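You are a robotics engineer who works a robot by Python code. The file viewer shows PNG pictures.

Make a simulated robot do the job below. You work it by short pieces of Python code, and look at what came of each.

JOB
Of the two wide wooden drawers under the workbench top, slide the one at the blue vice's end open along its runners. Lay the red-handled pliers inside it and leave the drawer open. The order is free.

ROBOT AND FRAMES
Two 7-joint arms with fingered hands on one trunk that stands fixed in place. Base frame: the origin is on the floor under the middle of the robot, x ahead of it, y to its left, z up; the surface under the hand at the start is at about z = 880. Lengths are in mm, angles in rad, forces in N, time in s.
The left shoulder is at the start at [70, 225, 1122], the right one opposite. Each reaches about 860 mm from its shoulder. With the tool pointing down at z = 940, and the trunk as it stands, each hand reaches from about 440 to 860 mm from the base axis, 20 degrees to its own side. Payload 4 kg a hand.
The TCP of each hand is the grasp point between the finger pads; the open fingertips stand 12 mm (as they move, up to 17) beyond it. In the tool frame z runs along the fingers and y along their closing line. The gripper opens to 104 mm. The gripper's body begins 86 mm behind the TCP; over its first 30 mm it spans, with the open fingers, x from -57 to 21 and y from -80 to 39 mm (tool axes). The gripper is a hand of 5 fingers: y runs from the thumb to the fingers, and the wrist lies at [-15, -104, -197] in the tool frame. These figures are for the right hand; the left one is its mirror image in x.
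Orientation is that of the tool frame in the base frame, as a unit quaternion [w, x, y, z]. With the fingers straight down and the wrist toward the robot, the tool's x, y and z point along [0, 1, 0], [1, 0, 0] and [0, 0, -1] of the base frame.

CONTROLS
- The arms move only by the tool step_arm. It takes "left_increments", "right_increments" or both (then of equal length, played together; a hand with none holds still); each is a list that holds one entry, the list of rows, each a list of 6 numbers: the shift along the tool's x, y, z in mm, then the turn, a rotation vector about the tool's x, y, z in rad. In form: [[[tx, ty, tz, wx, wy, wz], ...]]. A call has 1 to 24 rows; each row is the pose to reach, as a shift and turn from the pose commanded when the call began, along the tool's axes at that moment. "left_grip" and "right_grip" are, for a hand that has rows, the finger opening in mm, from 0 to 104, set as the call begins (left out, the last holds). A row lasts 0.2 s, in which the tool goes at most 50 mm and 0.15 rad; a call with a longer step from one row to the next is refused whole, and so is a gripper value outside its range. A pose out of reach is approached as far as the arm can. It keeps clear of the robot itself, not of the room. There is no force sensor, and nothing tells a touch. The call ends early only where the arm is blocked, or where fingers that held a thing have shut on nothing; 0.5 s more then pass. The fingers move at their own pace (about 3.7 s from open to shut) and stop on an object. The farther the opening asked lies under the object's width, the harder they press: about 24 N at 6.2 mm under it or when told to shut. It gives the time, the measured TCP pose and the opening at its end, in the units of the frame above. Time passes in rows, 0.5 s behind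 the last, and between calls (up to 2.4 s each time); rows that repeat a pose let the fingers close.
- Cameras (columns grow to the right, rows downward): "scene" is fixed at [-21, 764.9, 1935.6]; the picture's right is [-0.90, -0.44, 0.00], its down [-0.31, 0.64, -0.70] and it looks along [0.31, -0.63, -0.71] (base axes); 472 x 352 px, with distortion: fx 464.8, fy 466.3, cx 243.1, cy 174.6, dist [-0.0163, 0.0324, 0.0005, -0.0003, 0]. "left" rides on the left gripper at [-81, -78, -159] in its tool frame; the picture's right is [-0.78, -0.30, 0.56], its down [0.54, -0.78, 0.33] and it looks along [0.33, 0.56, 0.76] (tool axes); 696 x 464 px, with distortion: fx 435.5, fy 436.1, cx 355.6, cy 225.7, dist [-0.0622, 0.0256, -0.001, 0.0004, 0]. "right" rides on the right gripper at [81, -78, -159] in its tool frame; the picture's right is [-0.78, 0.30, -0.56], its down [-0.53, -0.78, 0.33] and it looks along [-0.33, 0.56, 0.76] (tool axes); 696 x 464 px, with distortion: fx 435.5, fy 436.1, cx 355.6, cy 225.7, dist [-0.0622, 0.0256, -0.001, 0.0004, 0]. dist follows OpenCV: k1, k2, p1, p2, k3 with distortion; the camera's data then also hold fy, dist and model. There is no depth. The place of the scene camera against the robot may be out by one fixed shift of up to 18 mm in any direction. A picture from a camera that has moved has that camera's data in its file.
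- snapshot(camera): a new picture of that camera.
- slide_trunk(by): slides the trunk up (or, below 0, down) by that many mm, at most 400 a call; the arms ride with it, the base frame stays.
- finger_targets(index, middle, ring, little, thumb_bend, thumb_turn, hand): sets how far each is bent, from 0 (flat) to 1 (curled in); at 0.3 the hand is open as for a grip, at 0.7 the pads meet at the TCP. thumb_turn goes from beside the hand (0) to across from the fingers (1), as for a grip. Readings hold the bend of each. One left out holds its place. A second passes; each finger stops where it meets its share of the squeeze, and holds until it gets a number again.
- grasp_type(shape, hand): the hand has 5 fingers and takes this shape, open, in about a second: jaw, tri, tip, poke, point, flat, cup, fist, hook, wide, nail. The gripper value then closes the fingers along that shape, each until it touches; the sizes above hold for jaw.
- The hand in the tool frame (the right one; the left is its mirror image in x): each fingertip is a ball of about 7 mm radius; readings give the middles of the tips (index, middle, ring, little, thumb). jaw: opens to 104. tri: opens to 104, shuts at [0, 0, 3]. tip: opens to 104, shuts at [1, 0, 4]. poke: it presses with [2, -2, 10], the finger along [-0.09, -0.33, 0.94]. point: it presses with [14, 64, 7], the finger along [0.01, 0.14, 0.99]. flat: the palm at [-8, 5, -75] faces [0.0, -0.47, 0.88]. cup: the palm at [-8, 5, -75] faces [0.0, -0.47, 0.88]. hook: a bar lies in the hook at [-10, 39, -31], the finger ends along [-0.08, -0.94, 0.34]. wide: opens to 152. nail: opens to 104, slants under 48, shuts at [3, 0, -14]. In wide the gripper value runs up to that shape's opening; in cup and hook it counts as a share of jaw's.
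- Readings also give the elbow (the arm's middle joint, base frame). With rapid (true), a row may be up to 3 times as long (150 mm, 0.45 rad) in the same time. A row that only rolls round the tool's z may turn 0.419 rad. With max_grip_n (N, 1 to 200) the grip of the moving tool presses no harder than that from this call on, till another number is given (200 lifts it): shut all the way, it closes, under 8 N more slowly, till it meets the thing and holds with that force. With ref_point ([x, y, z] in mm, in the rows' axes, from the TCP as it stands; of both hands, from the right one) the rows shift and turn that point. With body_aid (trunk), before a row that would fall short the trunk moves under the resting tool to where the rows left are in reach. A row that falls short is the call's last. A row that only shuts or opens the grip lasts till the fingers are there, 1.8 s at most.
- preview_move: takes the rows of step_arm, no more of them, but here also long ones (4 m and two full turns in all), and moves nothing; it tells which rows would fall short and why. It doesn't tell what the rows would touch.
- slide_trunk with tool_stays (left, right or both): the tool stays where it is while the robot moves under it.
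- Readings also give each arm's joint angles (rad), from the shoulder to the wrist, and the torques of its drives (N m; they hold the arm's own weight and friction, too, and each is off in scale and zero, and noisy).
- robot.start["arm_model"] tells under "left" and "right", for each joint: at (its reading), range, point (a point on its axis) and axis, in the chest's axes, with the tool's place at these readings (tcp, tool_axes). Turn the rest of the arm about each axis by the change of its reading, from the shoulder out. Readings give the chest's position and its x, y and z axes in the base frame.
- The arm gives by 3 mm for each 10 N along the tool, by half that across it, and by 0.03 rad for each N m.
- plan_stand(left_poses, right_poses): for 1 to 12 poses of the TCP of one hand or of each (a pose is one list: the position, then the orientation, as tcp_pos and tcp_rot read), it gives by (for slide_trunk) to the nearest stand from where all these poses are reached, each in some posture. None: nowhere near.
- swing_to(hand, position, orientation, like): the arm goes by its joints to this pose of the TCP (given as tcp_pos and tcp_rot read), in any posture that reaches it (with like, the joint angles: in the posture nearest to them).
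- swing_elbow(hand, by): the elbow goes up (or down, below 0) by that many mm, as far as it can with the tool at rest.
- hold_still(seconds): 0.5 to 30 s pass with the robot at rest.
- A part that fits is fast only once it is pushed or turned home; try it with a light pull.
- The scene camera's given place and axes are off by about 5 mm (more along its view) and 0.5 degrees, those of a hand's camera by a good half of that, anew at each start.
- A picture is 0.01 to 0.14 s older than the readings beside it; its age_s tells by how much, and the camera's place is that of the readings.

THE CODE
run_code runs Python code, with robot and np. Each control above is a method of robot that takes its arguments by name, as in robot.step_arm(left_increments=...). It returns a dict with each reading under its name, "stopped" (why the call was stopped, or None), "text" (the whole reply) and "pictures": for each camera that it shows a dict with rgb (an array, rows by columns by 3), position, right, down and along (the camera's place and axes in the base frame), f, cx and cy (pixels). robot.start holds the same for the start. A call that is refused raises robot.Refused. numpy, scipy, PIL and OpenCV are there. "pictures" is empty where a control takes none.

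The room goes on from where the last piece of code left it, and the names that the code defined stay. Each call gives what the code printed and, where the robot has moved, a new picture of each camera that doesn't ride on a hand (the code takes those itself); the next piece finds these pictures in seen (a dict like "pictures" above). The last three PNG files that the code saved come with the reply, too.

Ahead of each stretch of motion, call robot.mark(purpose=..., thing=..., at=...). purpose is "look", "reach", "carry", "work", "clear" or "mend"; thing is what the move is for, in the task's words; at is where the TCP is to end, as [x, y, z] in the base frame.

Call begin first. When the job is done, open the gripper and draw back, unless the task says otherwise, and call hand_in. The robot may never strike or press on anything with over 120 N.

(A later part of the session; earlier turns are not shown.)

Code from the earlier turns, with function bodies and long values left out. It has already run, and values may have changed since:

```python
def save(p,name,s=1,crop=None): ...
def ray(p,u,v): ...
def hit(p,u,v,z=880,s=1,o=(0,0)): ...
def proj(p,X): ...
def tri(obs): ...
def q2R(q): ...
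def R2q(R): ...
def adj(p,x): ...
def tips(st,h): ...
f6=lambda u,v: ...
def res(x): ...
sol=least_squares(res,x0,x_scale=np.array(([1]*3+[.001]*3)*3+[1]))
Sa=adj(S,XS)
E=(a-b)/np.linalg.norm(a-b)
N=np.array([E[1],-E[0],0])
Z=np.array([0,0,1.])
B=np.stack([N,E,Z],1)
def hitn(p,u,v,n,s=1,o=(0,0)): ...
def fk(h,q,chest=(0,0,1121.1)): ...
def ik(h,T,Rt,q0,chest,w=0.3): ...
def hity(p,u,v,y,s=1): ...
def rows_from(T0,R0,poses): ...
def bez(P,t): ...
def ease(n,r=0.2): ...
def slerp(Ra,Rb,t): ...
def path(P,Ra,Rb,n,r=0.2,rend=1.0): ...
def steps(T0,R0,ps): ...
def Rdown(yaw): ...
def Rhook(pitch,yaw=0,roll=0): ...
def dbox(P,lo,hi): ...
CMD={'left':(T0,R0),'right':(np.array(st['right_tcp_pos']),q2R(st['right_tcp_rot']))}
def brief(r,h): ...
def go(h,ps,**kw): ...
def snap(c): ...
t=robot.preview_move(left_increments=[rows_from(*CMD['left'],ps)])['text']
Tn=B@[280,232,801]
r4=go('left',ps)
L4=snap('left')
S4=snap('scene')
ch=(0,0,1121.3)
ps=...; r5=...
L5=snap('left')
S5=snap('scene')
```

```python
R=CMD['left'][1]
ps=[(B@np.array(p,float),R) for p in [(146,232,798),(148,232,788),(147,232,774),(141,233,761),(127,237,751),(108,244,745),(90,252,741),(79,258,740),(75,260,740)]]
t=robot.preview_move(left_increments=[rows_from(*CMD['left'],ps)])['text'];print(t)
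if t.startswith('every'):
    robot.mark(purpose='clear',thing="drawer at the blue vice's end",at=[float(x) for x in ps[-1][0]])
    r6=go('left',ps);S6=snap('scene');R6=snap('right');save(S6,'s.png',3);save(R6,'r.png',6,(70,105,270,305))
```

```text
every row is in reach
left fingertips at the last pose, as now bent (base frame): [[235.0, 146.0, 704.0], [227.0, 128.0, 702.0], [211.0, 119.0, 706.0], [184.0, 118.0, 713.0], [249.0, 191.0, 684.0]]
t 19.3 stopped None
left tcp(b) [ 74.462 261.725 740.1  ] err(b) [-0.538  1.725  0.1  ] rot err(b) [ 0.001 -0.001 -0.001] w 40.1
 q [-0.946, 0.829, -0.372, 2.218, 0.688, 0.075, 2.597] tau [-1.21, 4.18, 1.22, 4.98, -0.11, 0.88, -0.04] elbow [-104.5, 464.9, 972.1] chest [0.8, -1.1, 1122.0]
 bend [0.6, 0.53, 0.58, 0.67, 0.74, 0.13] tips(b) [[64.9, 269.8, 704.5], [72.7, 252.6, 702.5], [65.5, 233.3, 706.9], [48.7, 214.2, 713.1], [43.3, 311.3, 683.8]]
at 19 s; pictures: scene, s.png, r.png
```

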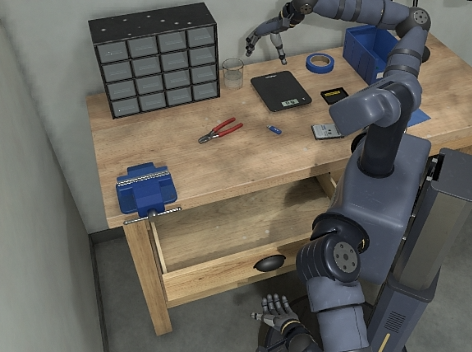

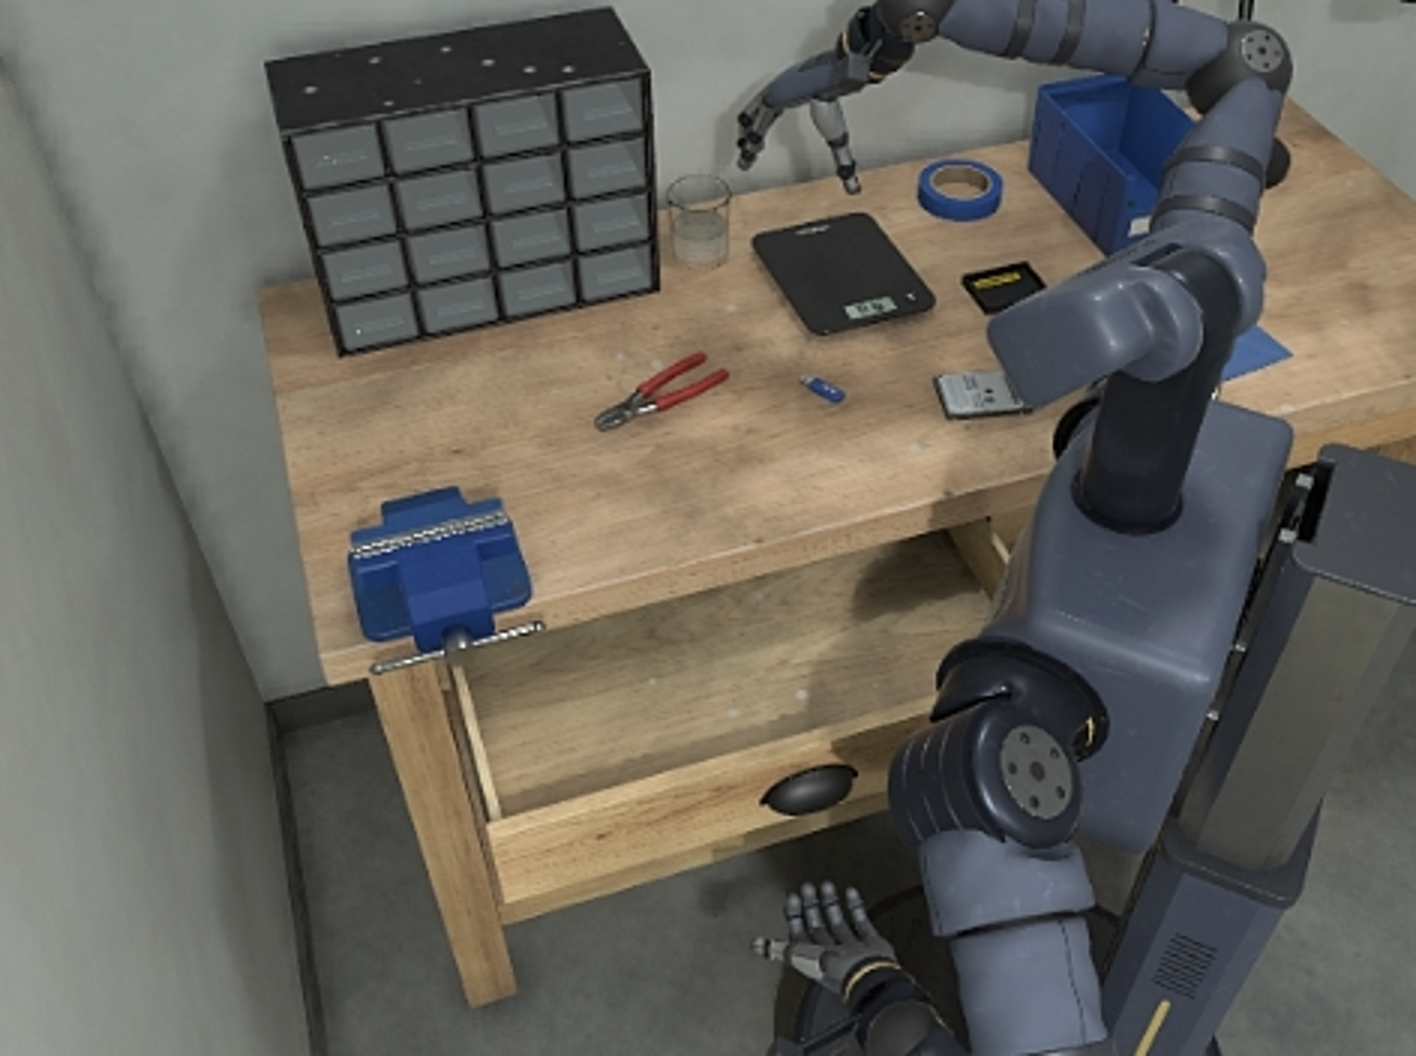

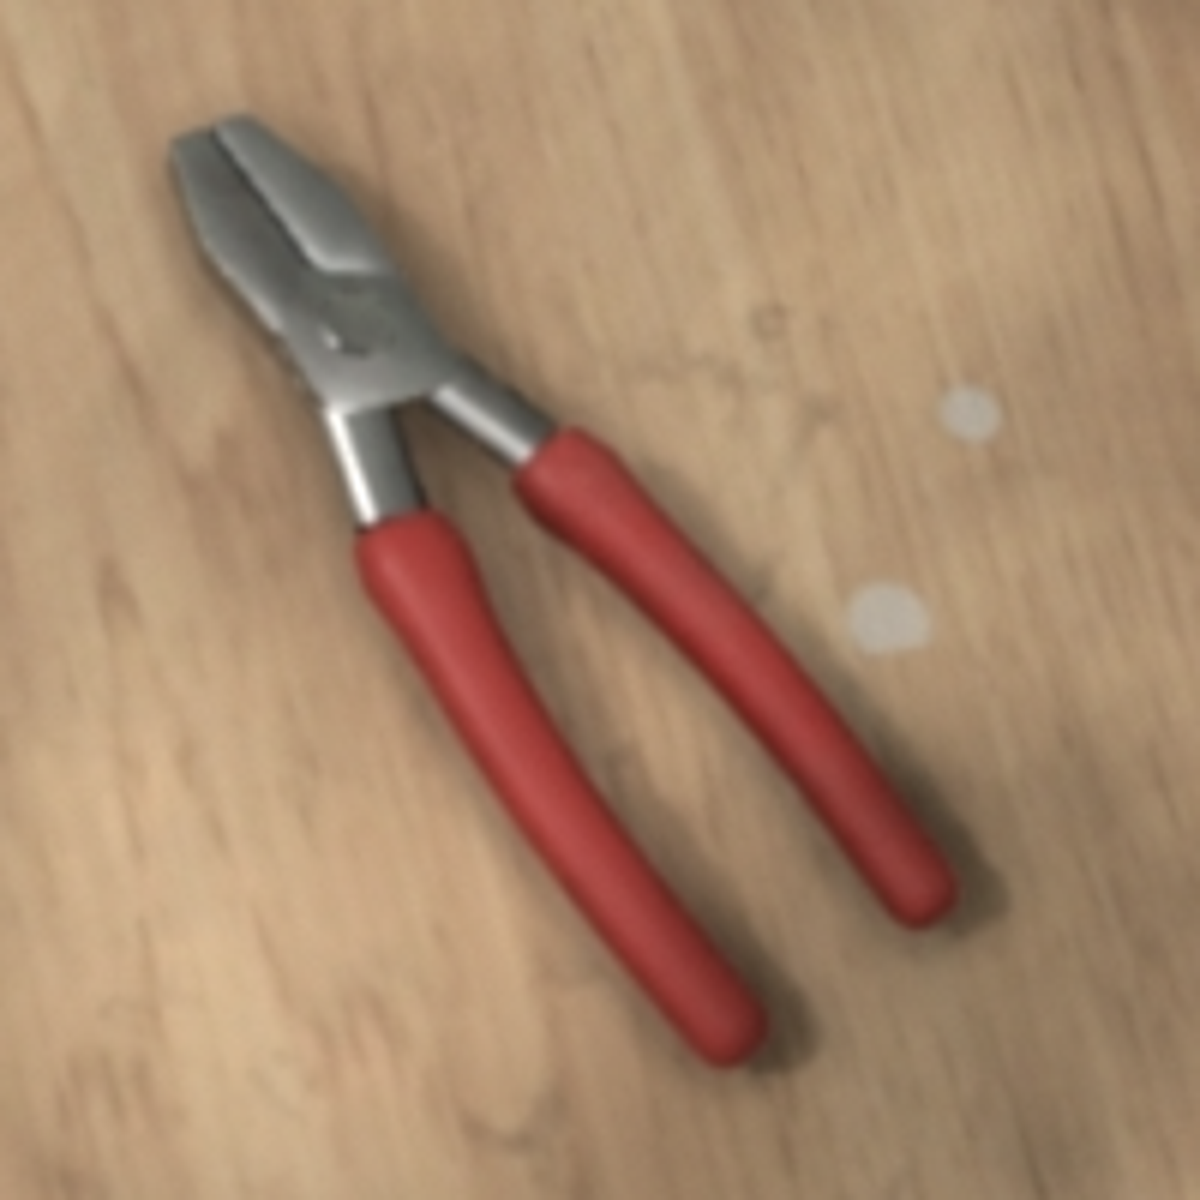

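```python
Rb=adj(R6,sol.x[6:12]);o=(70,105)
tip=hit(Rb,210,128,888,6,o);e1=hit(Rb,727,1028,887,6,o);e2=hit(Rb,920,890,887,6,o)
ax=tip-(e1+e2)/2;ax[2]=0;print(np.linalg.norm(ax));ax/=np.linalg.norm(ax);yy=np.cross(-Z,ax)
print('tip',tip@B,'ax',ax@B,'y',yy@B,np.arctan2(yy@E,yy@N))
for uv in [(360,320),(357,555),(410,655),(480,780),(580,915),(700,1050),(590,432),(680,530),(780,645),(870,755),(955,875),(545,705),(725,710)]:
    d=hit(Rb,*uv,887,6,o)-tip;print(uv,round(-d@ax,1),round(d@yy,1))
YAW=float(np.arctan2(yy@E,yy@N));G=tip-86*ax;print('G',G@B)
qs=np.array(r6['right_joint angles'])
rbox=np.array([[x,y,z] for x in (-58,24) for y,z in ((74,-45),(66,11),(-66,11),(-68,-90))]+[[81,-78,-159]])
for q0 in [[1.3,1.0,-1.5,1.7,0.5,-1.2,0.5],[1.06,0.67,-0.6,1.79,0.6,-1.9,0.9],[1.8,0.9,-1.6,1.79,1.2,-1.4,1.2]]:
    qt,e=ik('right',np.r_[G[:2],990],Rdown(YAW),np.array(q0),ch);print('target',qt,e)
    for t in np.linspace(0,1,9):
        T,R,pts,_=fk('right',qs+(qt-qs)*t,ch);P=(rbox@R.T+T)@B
        print('  ',np.round(T@B),'maxn',P[:,0].max().round(),'minz',P[:,2].min().round(),'elbow',np.round(pts[3]@B),'z',R[:,2]@B)
```

```text
168.4359409258721
tip [589.366 310.995 888.   ] ax [-0.35   0.937  0.   ] y [0.937 0.35  0.   ] 0.35799605391292527
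(360, 320) 38.8 1.5
(357, 555) 73.4 -22.2
(410, 655) 91.5 -25.1
(480, 780) 114.3 -28.2
(580, 915) 140.8 -28.4
(700, 1050) 169.3 -26.2
(590, 432) 72.3 22.3
(680, 530) 94.2 24.9
(780, 645) 119.8 27.0
(870, 755) 143.9 28.2
(955, 875) 169.3 27.4
(545, 705) 109.0 -12.4
(725, 710) 124.6 11.9
G [619.5   230.448 888.   ]
target [ 1.447  0.857 -1.2    1.769  0.92  -1.651  1.198] 0.0004786493371614408
   [ 606.   71. 1153.] maxn 699.0 minz 1142.0 elbow [ 428. -295. 1286.] z [ 0.     0.001 -1.   ]
   [ 641.   17. 1125.] maxn 737.0 minz 1109.0 elbow [ 428. -328. 1240.] z [-0.054  0.064 -0.996]
   [ 662.  -12. 1083.] maxn 758.0 minz 1059.0 elbow [ 434. -342. 1189.] z [-0.121  0.124 -0.985]
   [ 671.  -11. 1037.] maxn 766.0 minz 1005.0 elbow [ 448. -337. 1141.] z [-0.189  0.167 -0.968]
   [671.  16. 996.] maxn 766.0 minz 960.0 elbow [ 468. -314. 1100.] z [-0.242  0.18  -0.953]
   [663.  63. 969.] maxn 759.0 minz 932.0 elbow [ 490. -276. 1074.] z [-0.266  0.16  -0.95 ]
   [651. 119. 959.] maxn 747.0 minz 925.0 elbow [ 512. -228. 1064.] z [-0.243  0.114 -0.963]
   [635. 177. 966.] maxn 730.0 minz 941.0 elbow [ 529. -173. 1073.] z [-0.156  0.055 -0.986]
   [620. 230. 990.] maxn 709.0 minz 979.0 elbow [ 538. -118. 1100.] z [ 0.  0. -1.]
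target [ 1.067  0.639 -0.626  1.77   0.574 -1.906  0.919] 3.4625023883489175e-05
   [ 606.   71. 1153.] maxn 699.0 minz 1142.0 elbow [ 428. -295. 1286.] z [ 0.     0.001 -1.   ]
   [ 644.   17. 1126.] maxn 739.0 minz 1112.0 elbow [ 434. -325. 1232.] z [-0.023  0.034 -0.999]
   [ 669.  -15. 1085.] maxn 764.0 minz 1067.0 elbow [ 443. -337. 1174.] z [-0.064  0.062 -0.996]
   [ 683.  -21. 1038.] maxn 778.0 minz 1016.0 elbow [ 456. -329. 1118.] z [-0.112  0.079 -0.991]
   [687.  -1. 996.] maxn 782.0 minz 970.0 elbow [ 472. -303. 1068.] z [-0.153  0.083 -0.985]
   [683.  41. 966.] maxn 778.0 minz 939.0 elbow [ 488. -260. 1028.] z [-0.173  0.07  -0.982]
   [671.  99. 954.] maxn 766.0 minz 929.0 elbow [ 503. -204. 1004.] z [-0.16   0.045 -0.986]
   [650. 164. 962.] maxn 744.0 minz 942.0 elbow [ 512. -139.  996.] z [-0.104  0.017 -0.994]
   [619. 230. 990.] maxn 709.0 minz 979.0 elbow [ 514.  -71. 1004.] z [-0.  0. -1.]
target [ 1.781  0.889 -1.649  1.769  1.094 -1.457  1.32 ] 0.00012650749032383098
   [ 606.   71. 1153.] maxn 699.0 minz 1142.0 elbow [ 428. -295. 1286.] z [ 0.     0.001 -1.   ]
   [ 641.   16. 1123.] maxn 738.0 minz 1105.0 elbow [ 424. -331. 1240.] z [-0.073  0.094 -0.993]
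   [ 660.   -9. 1078.] maxn 756.0 minz 1049.0 elbow [ 430. -346. 1189.] z [-0.157  0.183 -0.971]
   [ 665.    1. 1029.] maxn 760.0 minz 991.0 elbow [ 446. -340. 1142.] z [-0.238  0.245 -0.94 ]
   [659.  39. 990.] maxn 755.0 minz 946.0 elbow [ 468. -314. 1107.] z [-0.303  0.262 -0.916]
   [646.  93. 966.] maxn 743.0 minz 921.0 elbow [ 494. -274. 1090.] z [-0.332  0.233 -0.914]
   [631. 148. 958.] maxn 728.0 minz 918.0 elbow [ 517. -226. 1095.] z [-0.3    0.167 -0.939]
   [620. 196. 966.] maxn 716.0 minz 937.0 elbow [ 532. -175. 1122.] z [-0.191  0.083 -0.978]
   [619. 230. 990.] maxn 709.0 minz 979.0 elbow [ 535. -130. 1167.] z [-0. -0. -1.]
at 19 s; pictures: none, as the robot has not moved
```

```python
Tp=np.r_[G[:2],1010.];Rg=Rdown(YAW)
qt,e=ik('right',Tp,Rg,np.array([1.447,0.857,-1.2,1.769,0.92,-1.651,1.198]),ch)
robot.mark(purpose='reach',thing='red-handled pliers',at=[float(x) for x in Tp])
r7=robot.swing_to(hand='right',position=[float(x) for x in Tp],orientation=R2q(Rg),like=[float(x) for x in qt])
CMD['right']=(Tp,Rg);brief(r7,'right')
R7=snap('right');S7=snap('scene');save(R7,'r.png',2);save(S7,'s.png',3)
```

```text
t 22.8 stopped None
right tcp(b) [ 619.476  229.642 1009.7  ] err(b) [-0.024 -0.806 -0.3  ] rot err(b) [ 0.004  0.001 -0.006] w 103.8
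 q [1.492, 0.85, -1.194, 1.758, 0.951, -1.681, 1.187] tau [13.65, 0.49, 7.73, 0.62, -0.54, 0.66, -0.12] elbow [298.6, -458.9, 1108.9] chest [0.4, 0.4, 1119.7]
 bend [0.3, 0.3, 0.3, 0.3, 0.3, 0.97] tips(b) [[671.3, 255.9, 1007.2], [678.3, 240.1, 1005.5], [684.9, 224.1, 1009.6], [687.9, 208.9, 1029.1], [564.4, 208.7, 1007.9]]
at 23 s; pictures: scene, r.png, s.png
```

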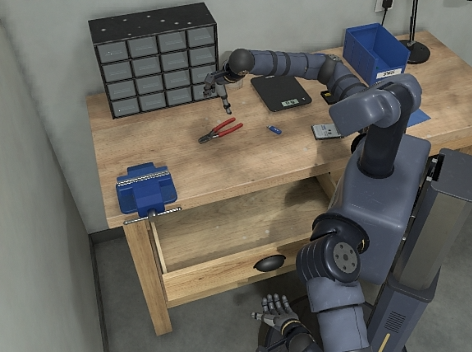

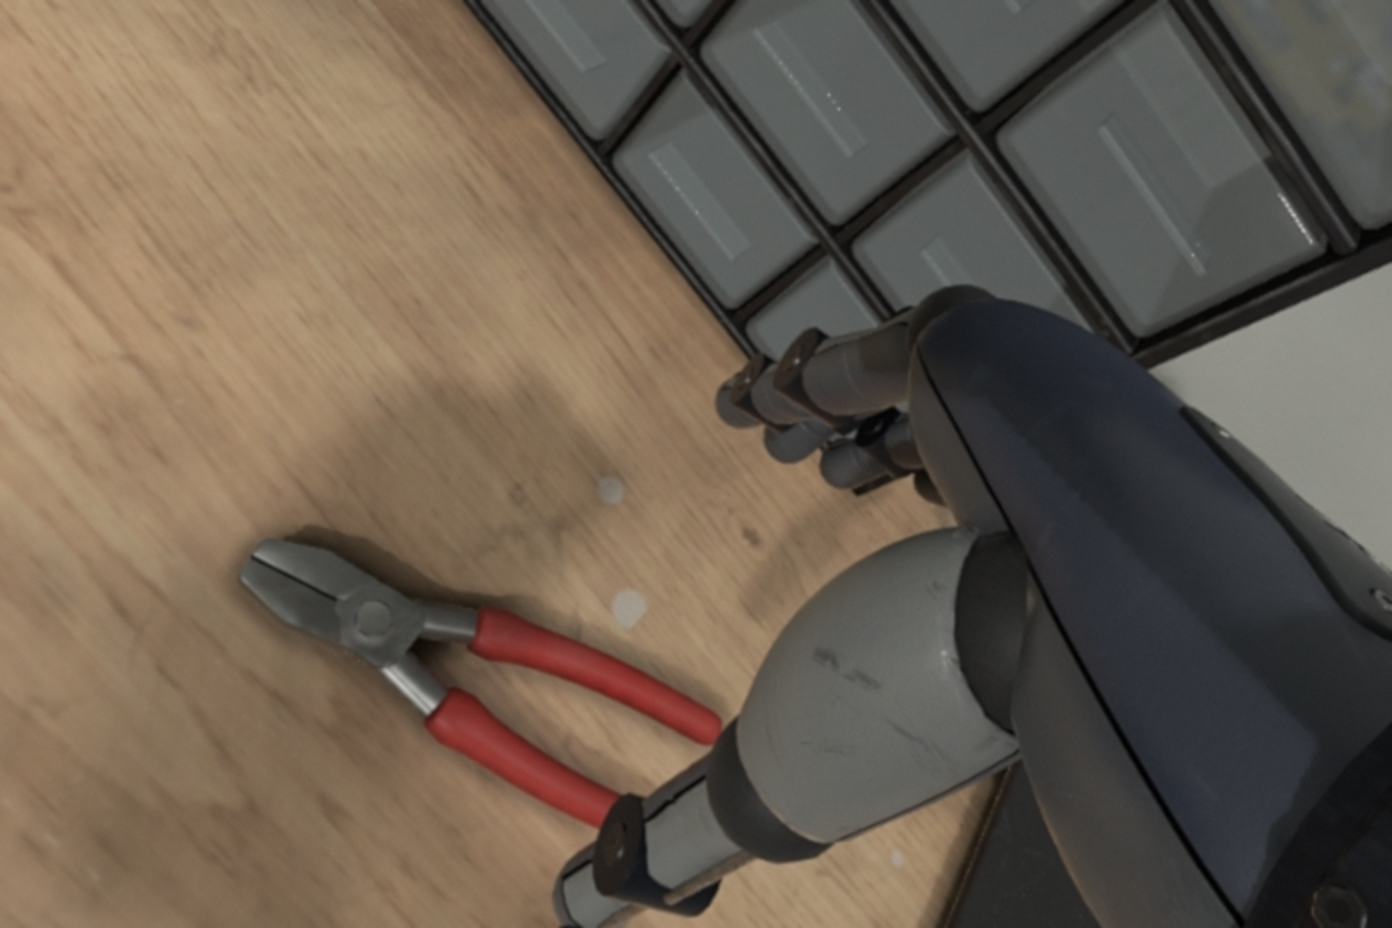

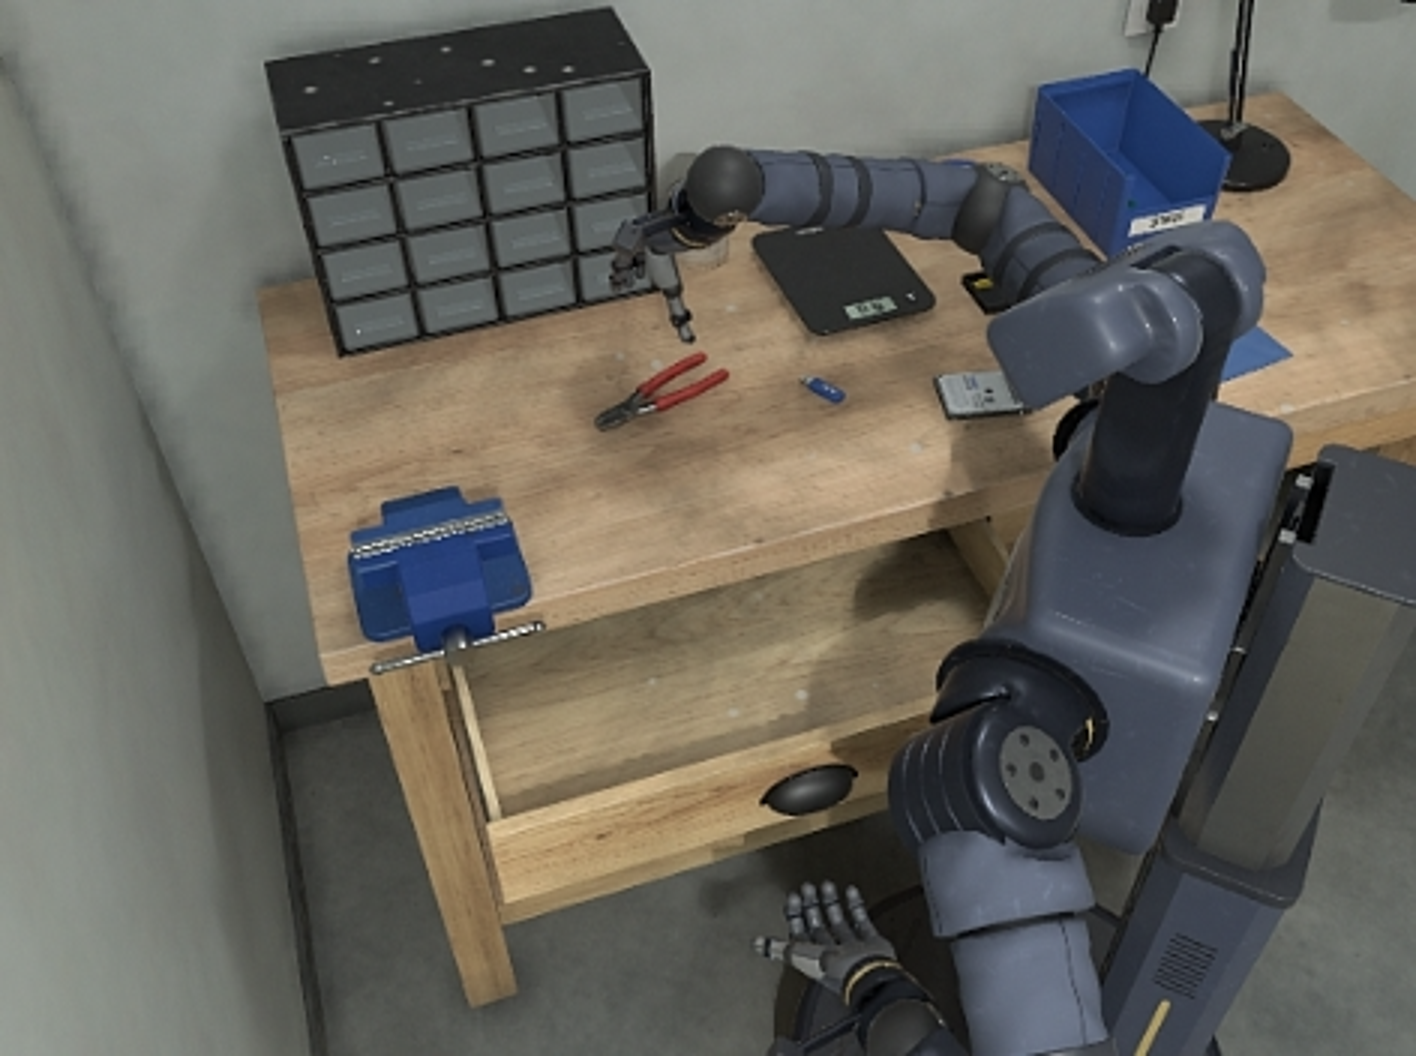

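```python
def o6(u,v): return (70*6+u,105*6+v,6)
for nm,a,b in [('spot1',(970,414),(610,490)),('spot2',(889,619),(629,608)),('knot',(770,320),(517,494)),('tip',(213,130),(251,556)),('pivot',(360,320),(372,617)),('collar1',(397,520),(439,706)),('collar2',(540,449),(477,630))]:
    X,er=tri([(R6,*o6(*a)),(R7,*b,2)]);print(nm,X@B,er)
X,er=tri([(R6,662,448,2),(R7,857,493,2)]);print('cab',X@B,er)
for uv,z in [((251,556),889),((372,617),891),((428,728),887),((490,608),887),((550,800),887),((620,661),887),((690,697),887),((598,826),887)]:
    d=hit(R7,*uv,z,2)-tip;print(uv,round(-d@ax,1),round(d@yy,1))
print((proj(R7,tips(r7,'right'))+.5)*2-.5)
for yaw,e in [(0.6,240),(0.7,260),(0.5,260)]:
    ps=[(np.r_[G[:2],895],Rg),(np.r_[G[:2],950],Rg),(B@[450,e,950],Rdown(.5)),(B@[275,e,925],Rdown(yaw)),(B@[275,e,830],Rdown(yaw)),(B@[275,e,735],Rdown(yaw))]
    print(yaw,e,robot.preview_move(right_increments=[rows_from(*CMD['right'],ps)])['text'])
save(R7,'r.png',5,(100,220,380,440))
```

```text
spot1 [705.506 250.75  882.72 ] [0.1, 0.1]
spot2 [677.594 213.13  883.533] [0.1, 0.1]
knot [673.011 272.94  883.347] [0.0, 0.0]
tip [587.163 309.209 894.724] [0.2, 0.2]
pivot [600.898 272.89  896.651] [0.1, 0.1]
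collar1 [598.584 238.671 894.834] [0.2, 0.2]
collar2 [623.297 247.823 895.399] [0.0, 0.0]
cab [811.538 169.279 884.197] [0.3, 0.3]
(251, 556) 0.7 -1.3
(372, 617) 40.4 -1.1
(428, 728) 72.7 -22.6
(490, 608) 73.7 21.1
(550, 800) 119.9 -26.4
(620, 661) 125.4 27.0
(690, 697) 157.3 27.8
(598, 826) 139.5 -27.4
[[738.263 404.956]
 [785.307 439.831]
 [843.353 467.073]
 [934.69  481.229]
 [597.639 886.981]]
0.6 240 every row is in reach
right fingertips at the last pose, as now bent (base frame): [[422.0, -27.0, 732.0], [420.0, -44.0, 731.0], [417.0, -61.0, 735.0], [413.0, -75.0, 754.0], [306.0, -12.0, 733.0]]
0.7 260 every row is in reach
right fingertips at the last pose, as now bent (base frame): [[437.0, -7.0, 732.0], [436.0, -24.0, 731.0], [435.0, -41.0, 735.0], [432.0, -56.0, 754.0], [320.0, -4.0, 733.0]]
0.5 260 every row is in reach
right fingertips at the last pose, as now bent (base frame): [[436.0, -19.0, 732.0], [432.0, -35.0, 731.0], [427.0, -52.0, 735.0], [421.0, -66.0, 754.0], [322.0, 8.0, 733.0]]
at 23 s; pictures: scene, r.png
```

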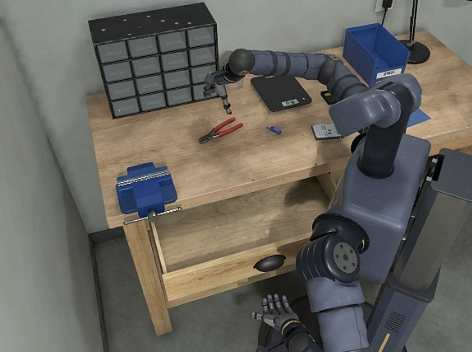

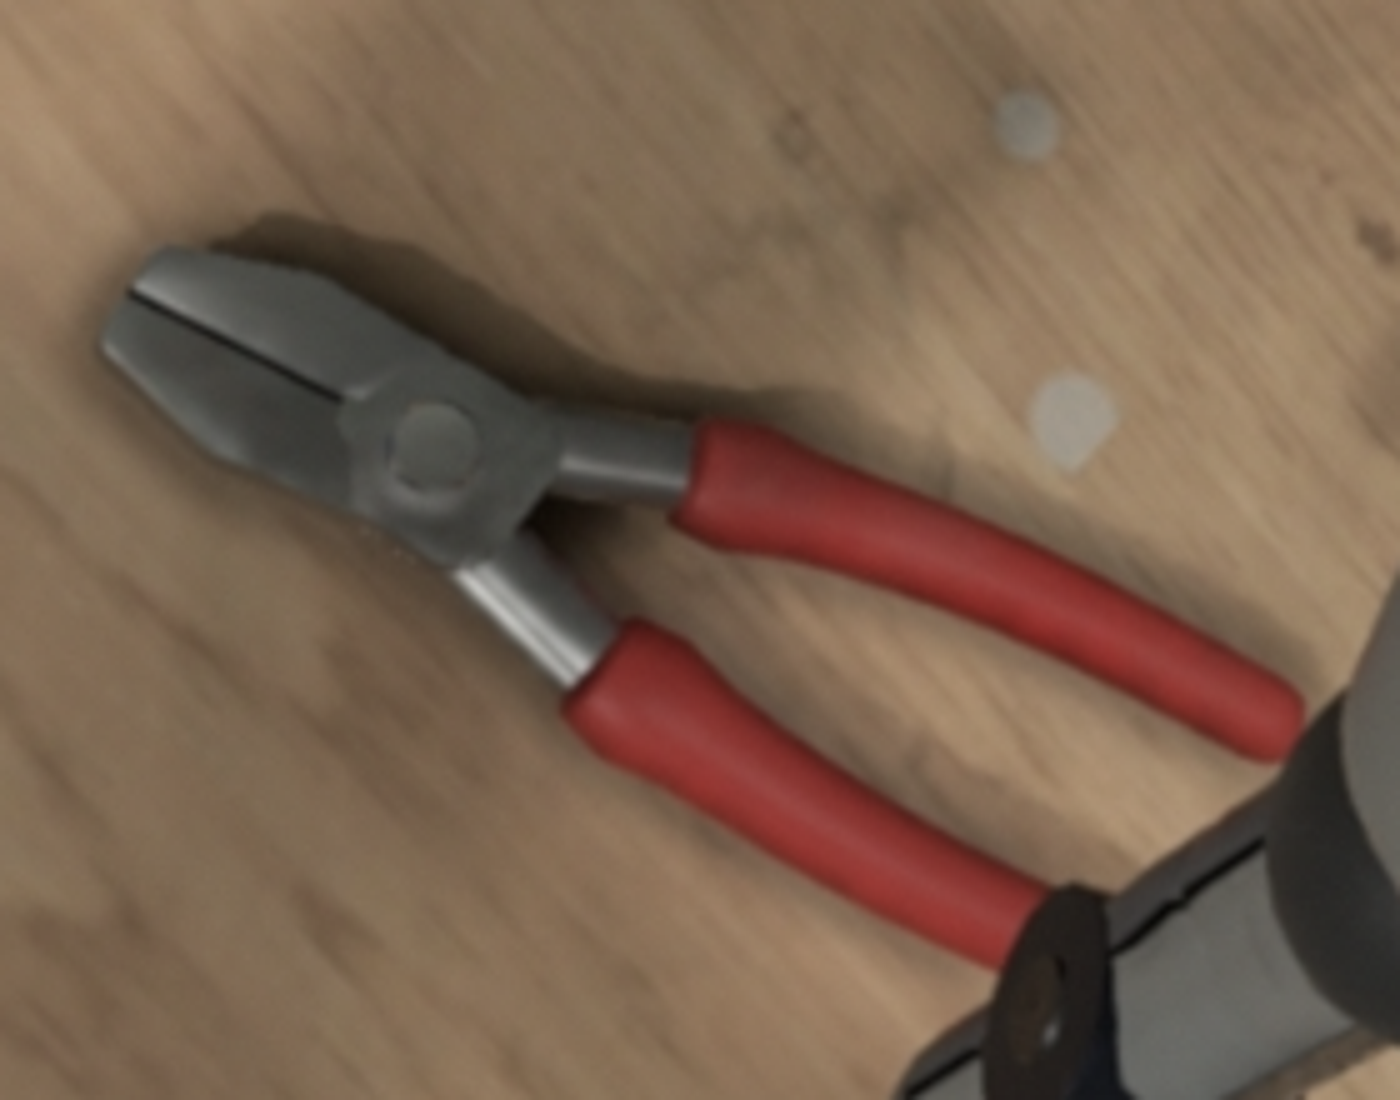

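```python
G=tip-85*ax-1.0*yy;Tg=np.r_[G[:2],900.]
robot.mark(purpose='reach',thing='red-handled pliers',at=[float(x) for x in Tg])
ps=path([CMD['right'][0],Tg],Rg,Rg,8,r=0.35)
r8=go('right',ps,right_grip=68);print(r8['right_fingertips'])
R8=snap('right');save(R8,'r.png',2);S8=snap('scene');save(S8,'s.png',12,(180,80,280,160))
```

```text
t 24.9 stopped None
right tcp(b) [618.361 232.759 901.3  ] err(b) [0.148 1.725 1.3  ] rot err(b) [ 0.004  0.001 -0.006] w 69.4
 q [1.299, 0.878, -1.283, 1.789, 0.799, -1.496, 1.292] tau [13.25, 2.93, 7.83, 1.96, -0.65, 0.64, -0.09] elbow [286.3, -467.7, 1066.9] chest [0.3, -1.7, 1122.4]
 bend [0.44, 0.44, 0.43, 0.44, 0.43, 0.99] tips(b) [[655.5, 252.4, 897.7], [660.7, 236.3, 897.7], [666.8, 222.0, 900.8], [674.5, 208.1, 913.9], [579.2, 218.4, 898.4]]
[[5.6, 41.6, 3.6], [-11.3, 41.0, 3.6], [-26.8, 41.8, 0.4], [-42.5, 44.2, -12.8], [0.0, -41.7, 2.9]]
at 25 s; pictures: scene, r.png, s.png
```

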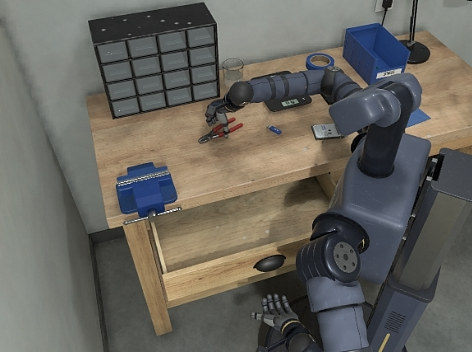

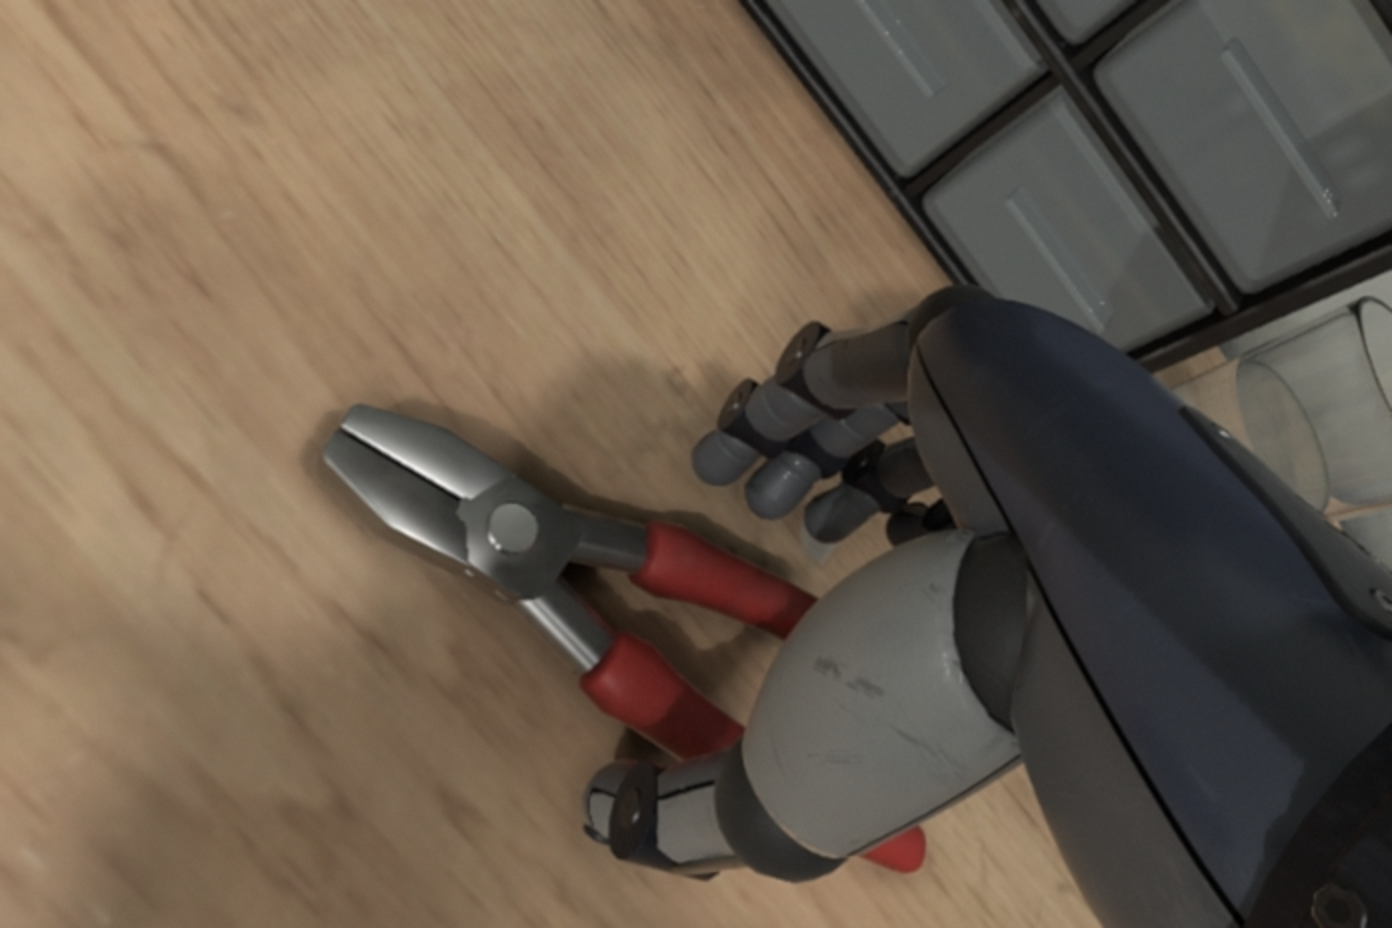

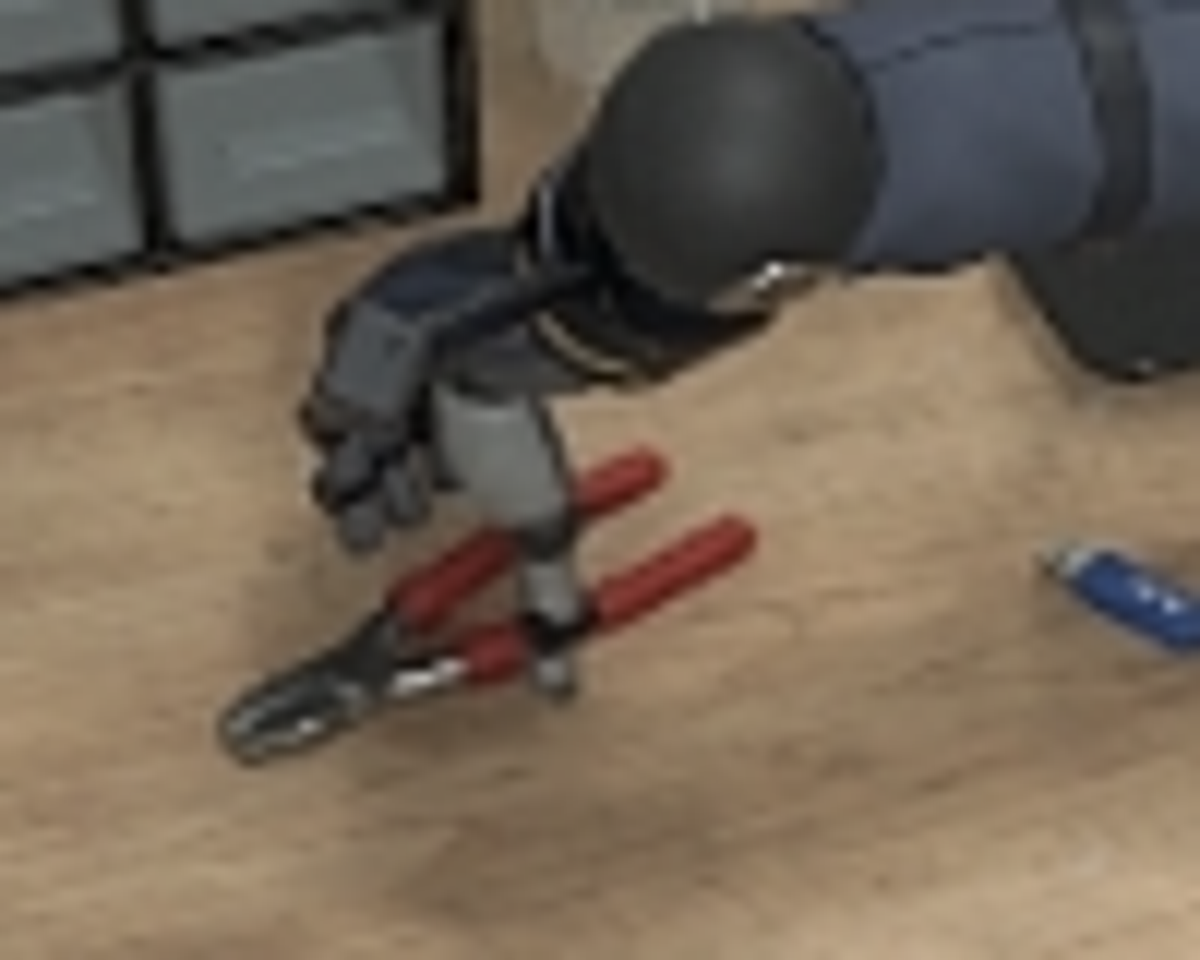

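```python
for nm,a,b,c in [('knot',(770,320),(517,494),(676,378)),('tip',(213,130),(251,556),(340,428)),('pivot',(360,320),(372,617),(513,527))]:
    X,er=tri([(R6,*o6(*a)),(R7,*b,2),(R8,*c,2)]);X2,_=tri([(R7,*b,2),(R8,*c,2)]);X3,_=tri([(R6,*o6(*a)),(R8,*c,2)]);print(nm,X@B,er,X2@B,X3@B)
Tm=np.array(r8['right_tcp_pos']);Rm=q2R(r8['right_tcp_rot'])
for uv in [(583,684),(660,524),(680,757),(810,595)]: print(Rm.T@(hit(R8,*uv,888,2)-Tm))
```

```text
knot [673.257 273.221 882.995] [0.1, 0.3, 0.4] [672.797 273.277 883.726] [673.518 273.458 882.645]
tip [587.089 308.695 895.995] [0.1, 0.5, 0.5] [585.901 308.228 899.648] [587.083 308.266 896.686]
pivot [600.793 272.619 897.56 ] [0.1, 0.4, 0.3] [599.52  272.766 900.785] [600.821 272.412 897.867]
[ 12.32  -20.959  13.345]
[ 9.687 22.255 13.354]
[-15.453 -25.048  13.219]
[-37.036  28.503  13.149]
at 25 s; pictures: none, as the robot has not moved
```

```python
Tg=np.r_[G[:2],891.]
robot.mark(purpose='reach',thing='red-handled pliers',at=[float(x) for x in Tg])
r9=go('right',[(Tg+[0,0,2.5],Rg)]+[(Tg,Rg)]*5,right_grip=0);print(r9['right_fingertips'])
R9=snap('right');save(R9,'r.png',2)
```

```text
t 26.5 stopped None
right tcp(b) [618.924 232.19  892.7  ] err(b) [0.711 1.157 1.7  ] rot err(b) [ 0.006  0.001 -0.006] w 42.3
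 q [1.281, 0.878, -1.286, 1.785, 0.784, -1.482, 1.3] tau [12.41, 2.08, 6.8, 1.96, -0.19, 0.05, -0.15] elbow [287.6, -468.5, 1063.0] chest [0.1, -1.6, 1122.4]
 bend [0.55, 0.54, 0.53, 0.59, 0.53, 1.0] tips(b) [[641.2, 247.0, 888.5], [648.6, 231.8, 888.9], [656.6, 216.6, 892.3], [655.9, 200.2, 904.4], [589.8, 220.8, 889.1]]
[[6.2, 26.0, 4.3], [-10.6, 27.7, 3.8], [-27.6, 30.0, 0.3], [-42.7, 23.7, -11.9], [-0.7, -31.3, 3.5]]
at 26 s; pictures: scene, r.png
```

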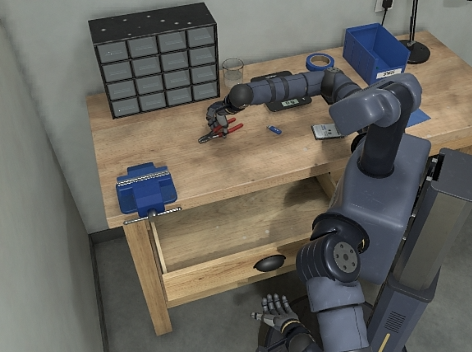

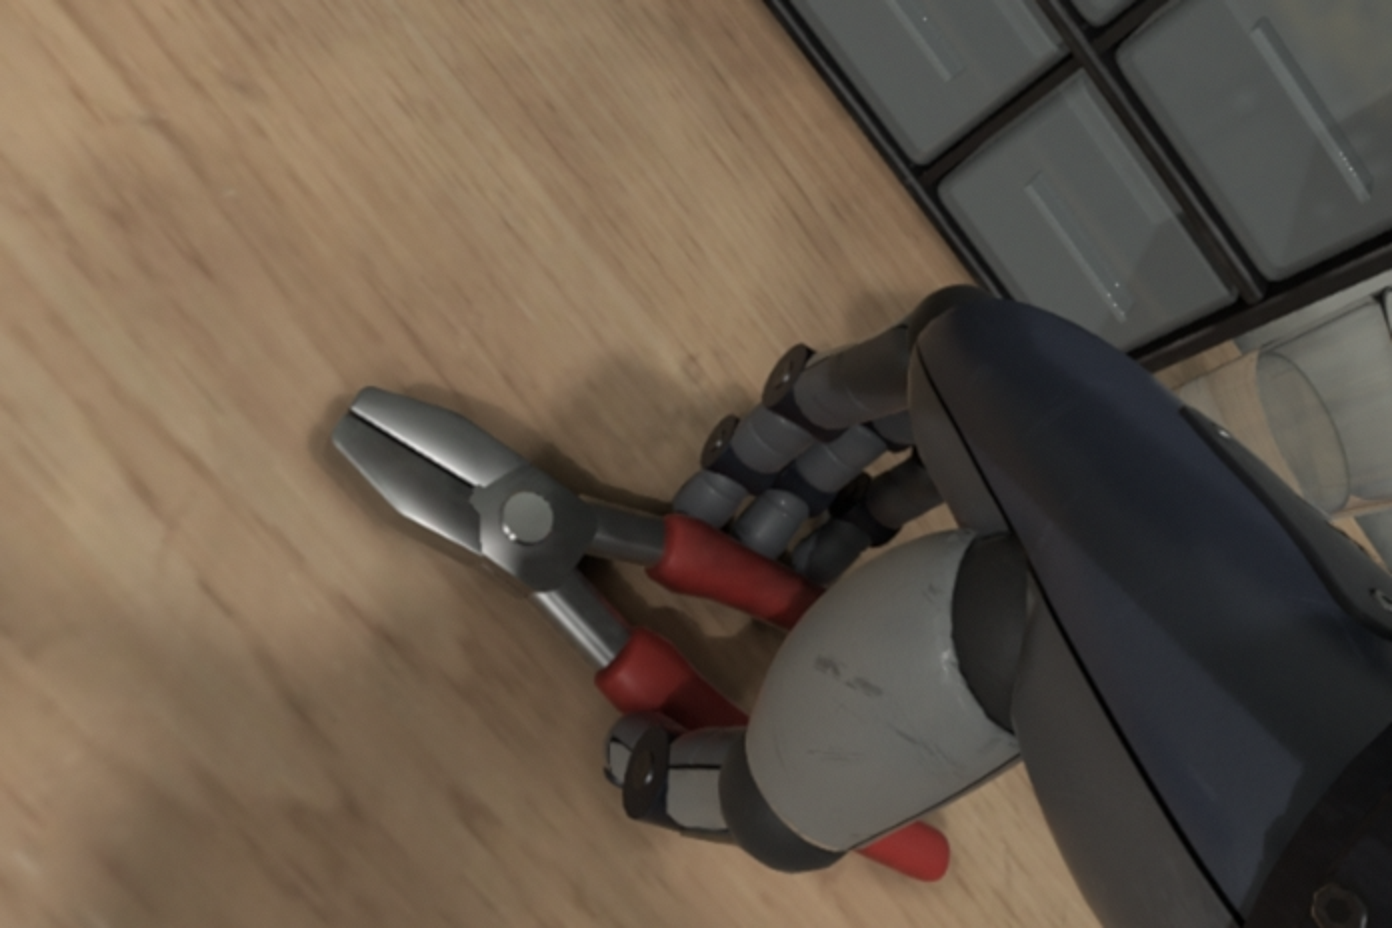

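```python
Tl=Tg+[0,0,45]-12*N
robot.mark(purpose='carry',thing='red-handled pliers',at=[float(x) for x in B@[275,250,735]])
ps=path([Tg,Tg+[0,0,30],Tl],Rg,Rg,5,r=0.35)
r10=go('right',ps);print(r10['right_fingertips'])
R10=snap('right');save(R10,'r.png',2);S10=snap('scene');save(S10,'s.png',12,(180,80,280,160))
```

```text
t 27.8 stopped None
right tcp(b) [604.913 230.428 936.6  ] err(b) [-1.3   -0.606  0.6  ] rot err(b) [ 0.003 -0.003 -0.004] w 36.3
 q [1.347, 0.869, -1.241, 1.836, 0.84, -1.593, 1.29] tau [14.34, 1.66, 8.57, 1.45, -0.7, 0.46, -0.09] elbow [293.5, -465.6, 1075.8] chest [0.4, -1.7, 1122.4]
 bend [0.55, 0.54, 0.54, 0.6, 0.55, 1.0] tips(b) [[627.7, 244.3, 933.2], [634.9, 228.6, 932.7], [640.9, 213.7, 937.2], [640.9, 197.8, 948.6], [576.5, 220.5, 933.2]]
[[5.1, 26.2, 3.5], [-12.1, 27.5, 4.0], [-28.2, 27.9, -0.6], [-43.1, 22.5, -12.0], [0.5, -30.1, 3.3]]
at 28 s; pictures: scene, r.png, s.png
```

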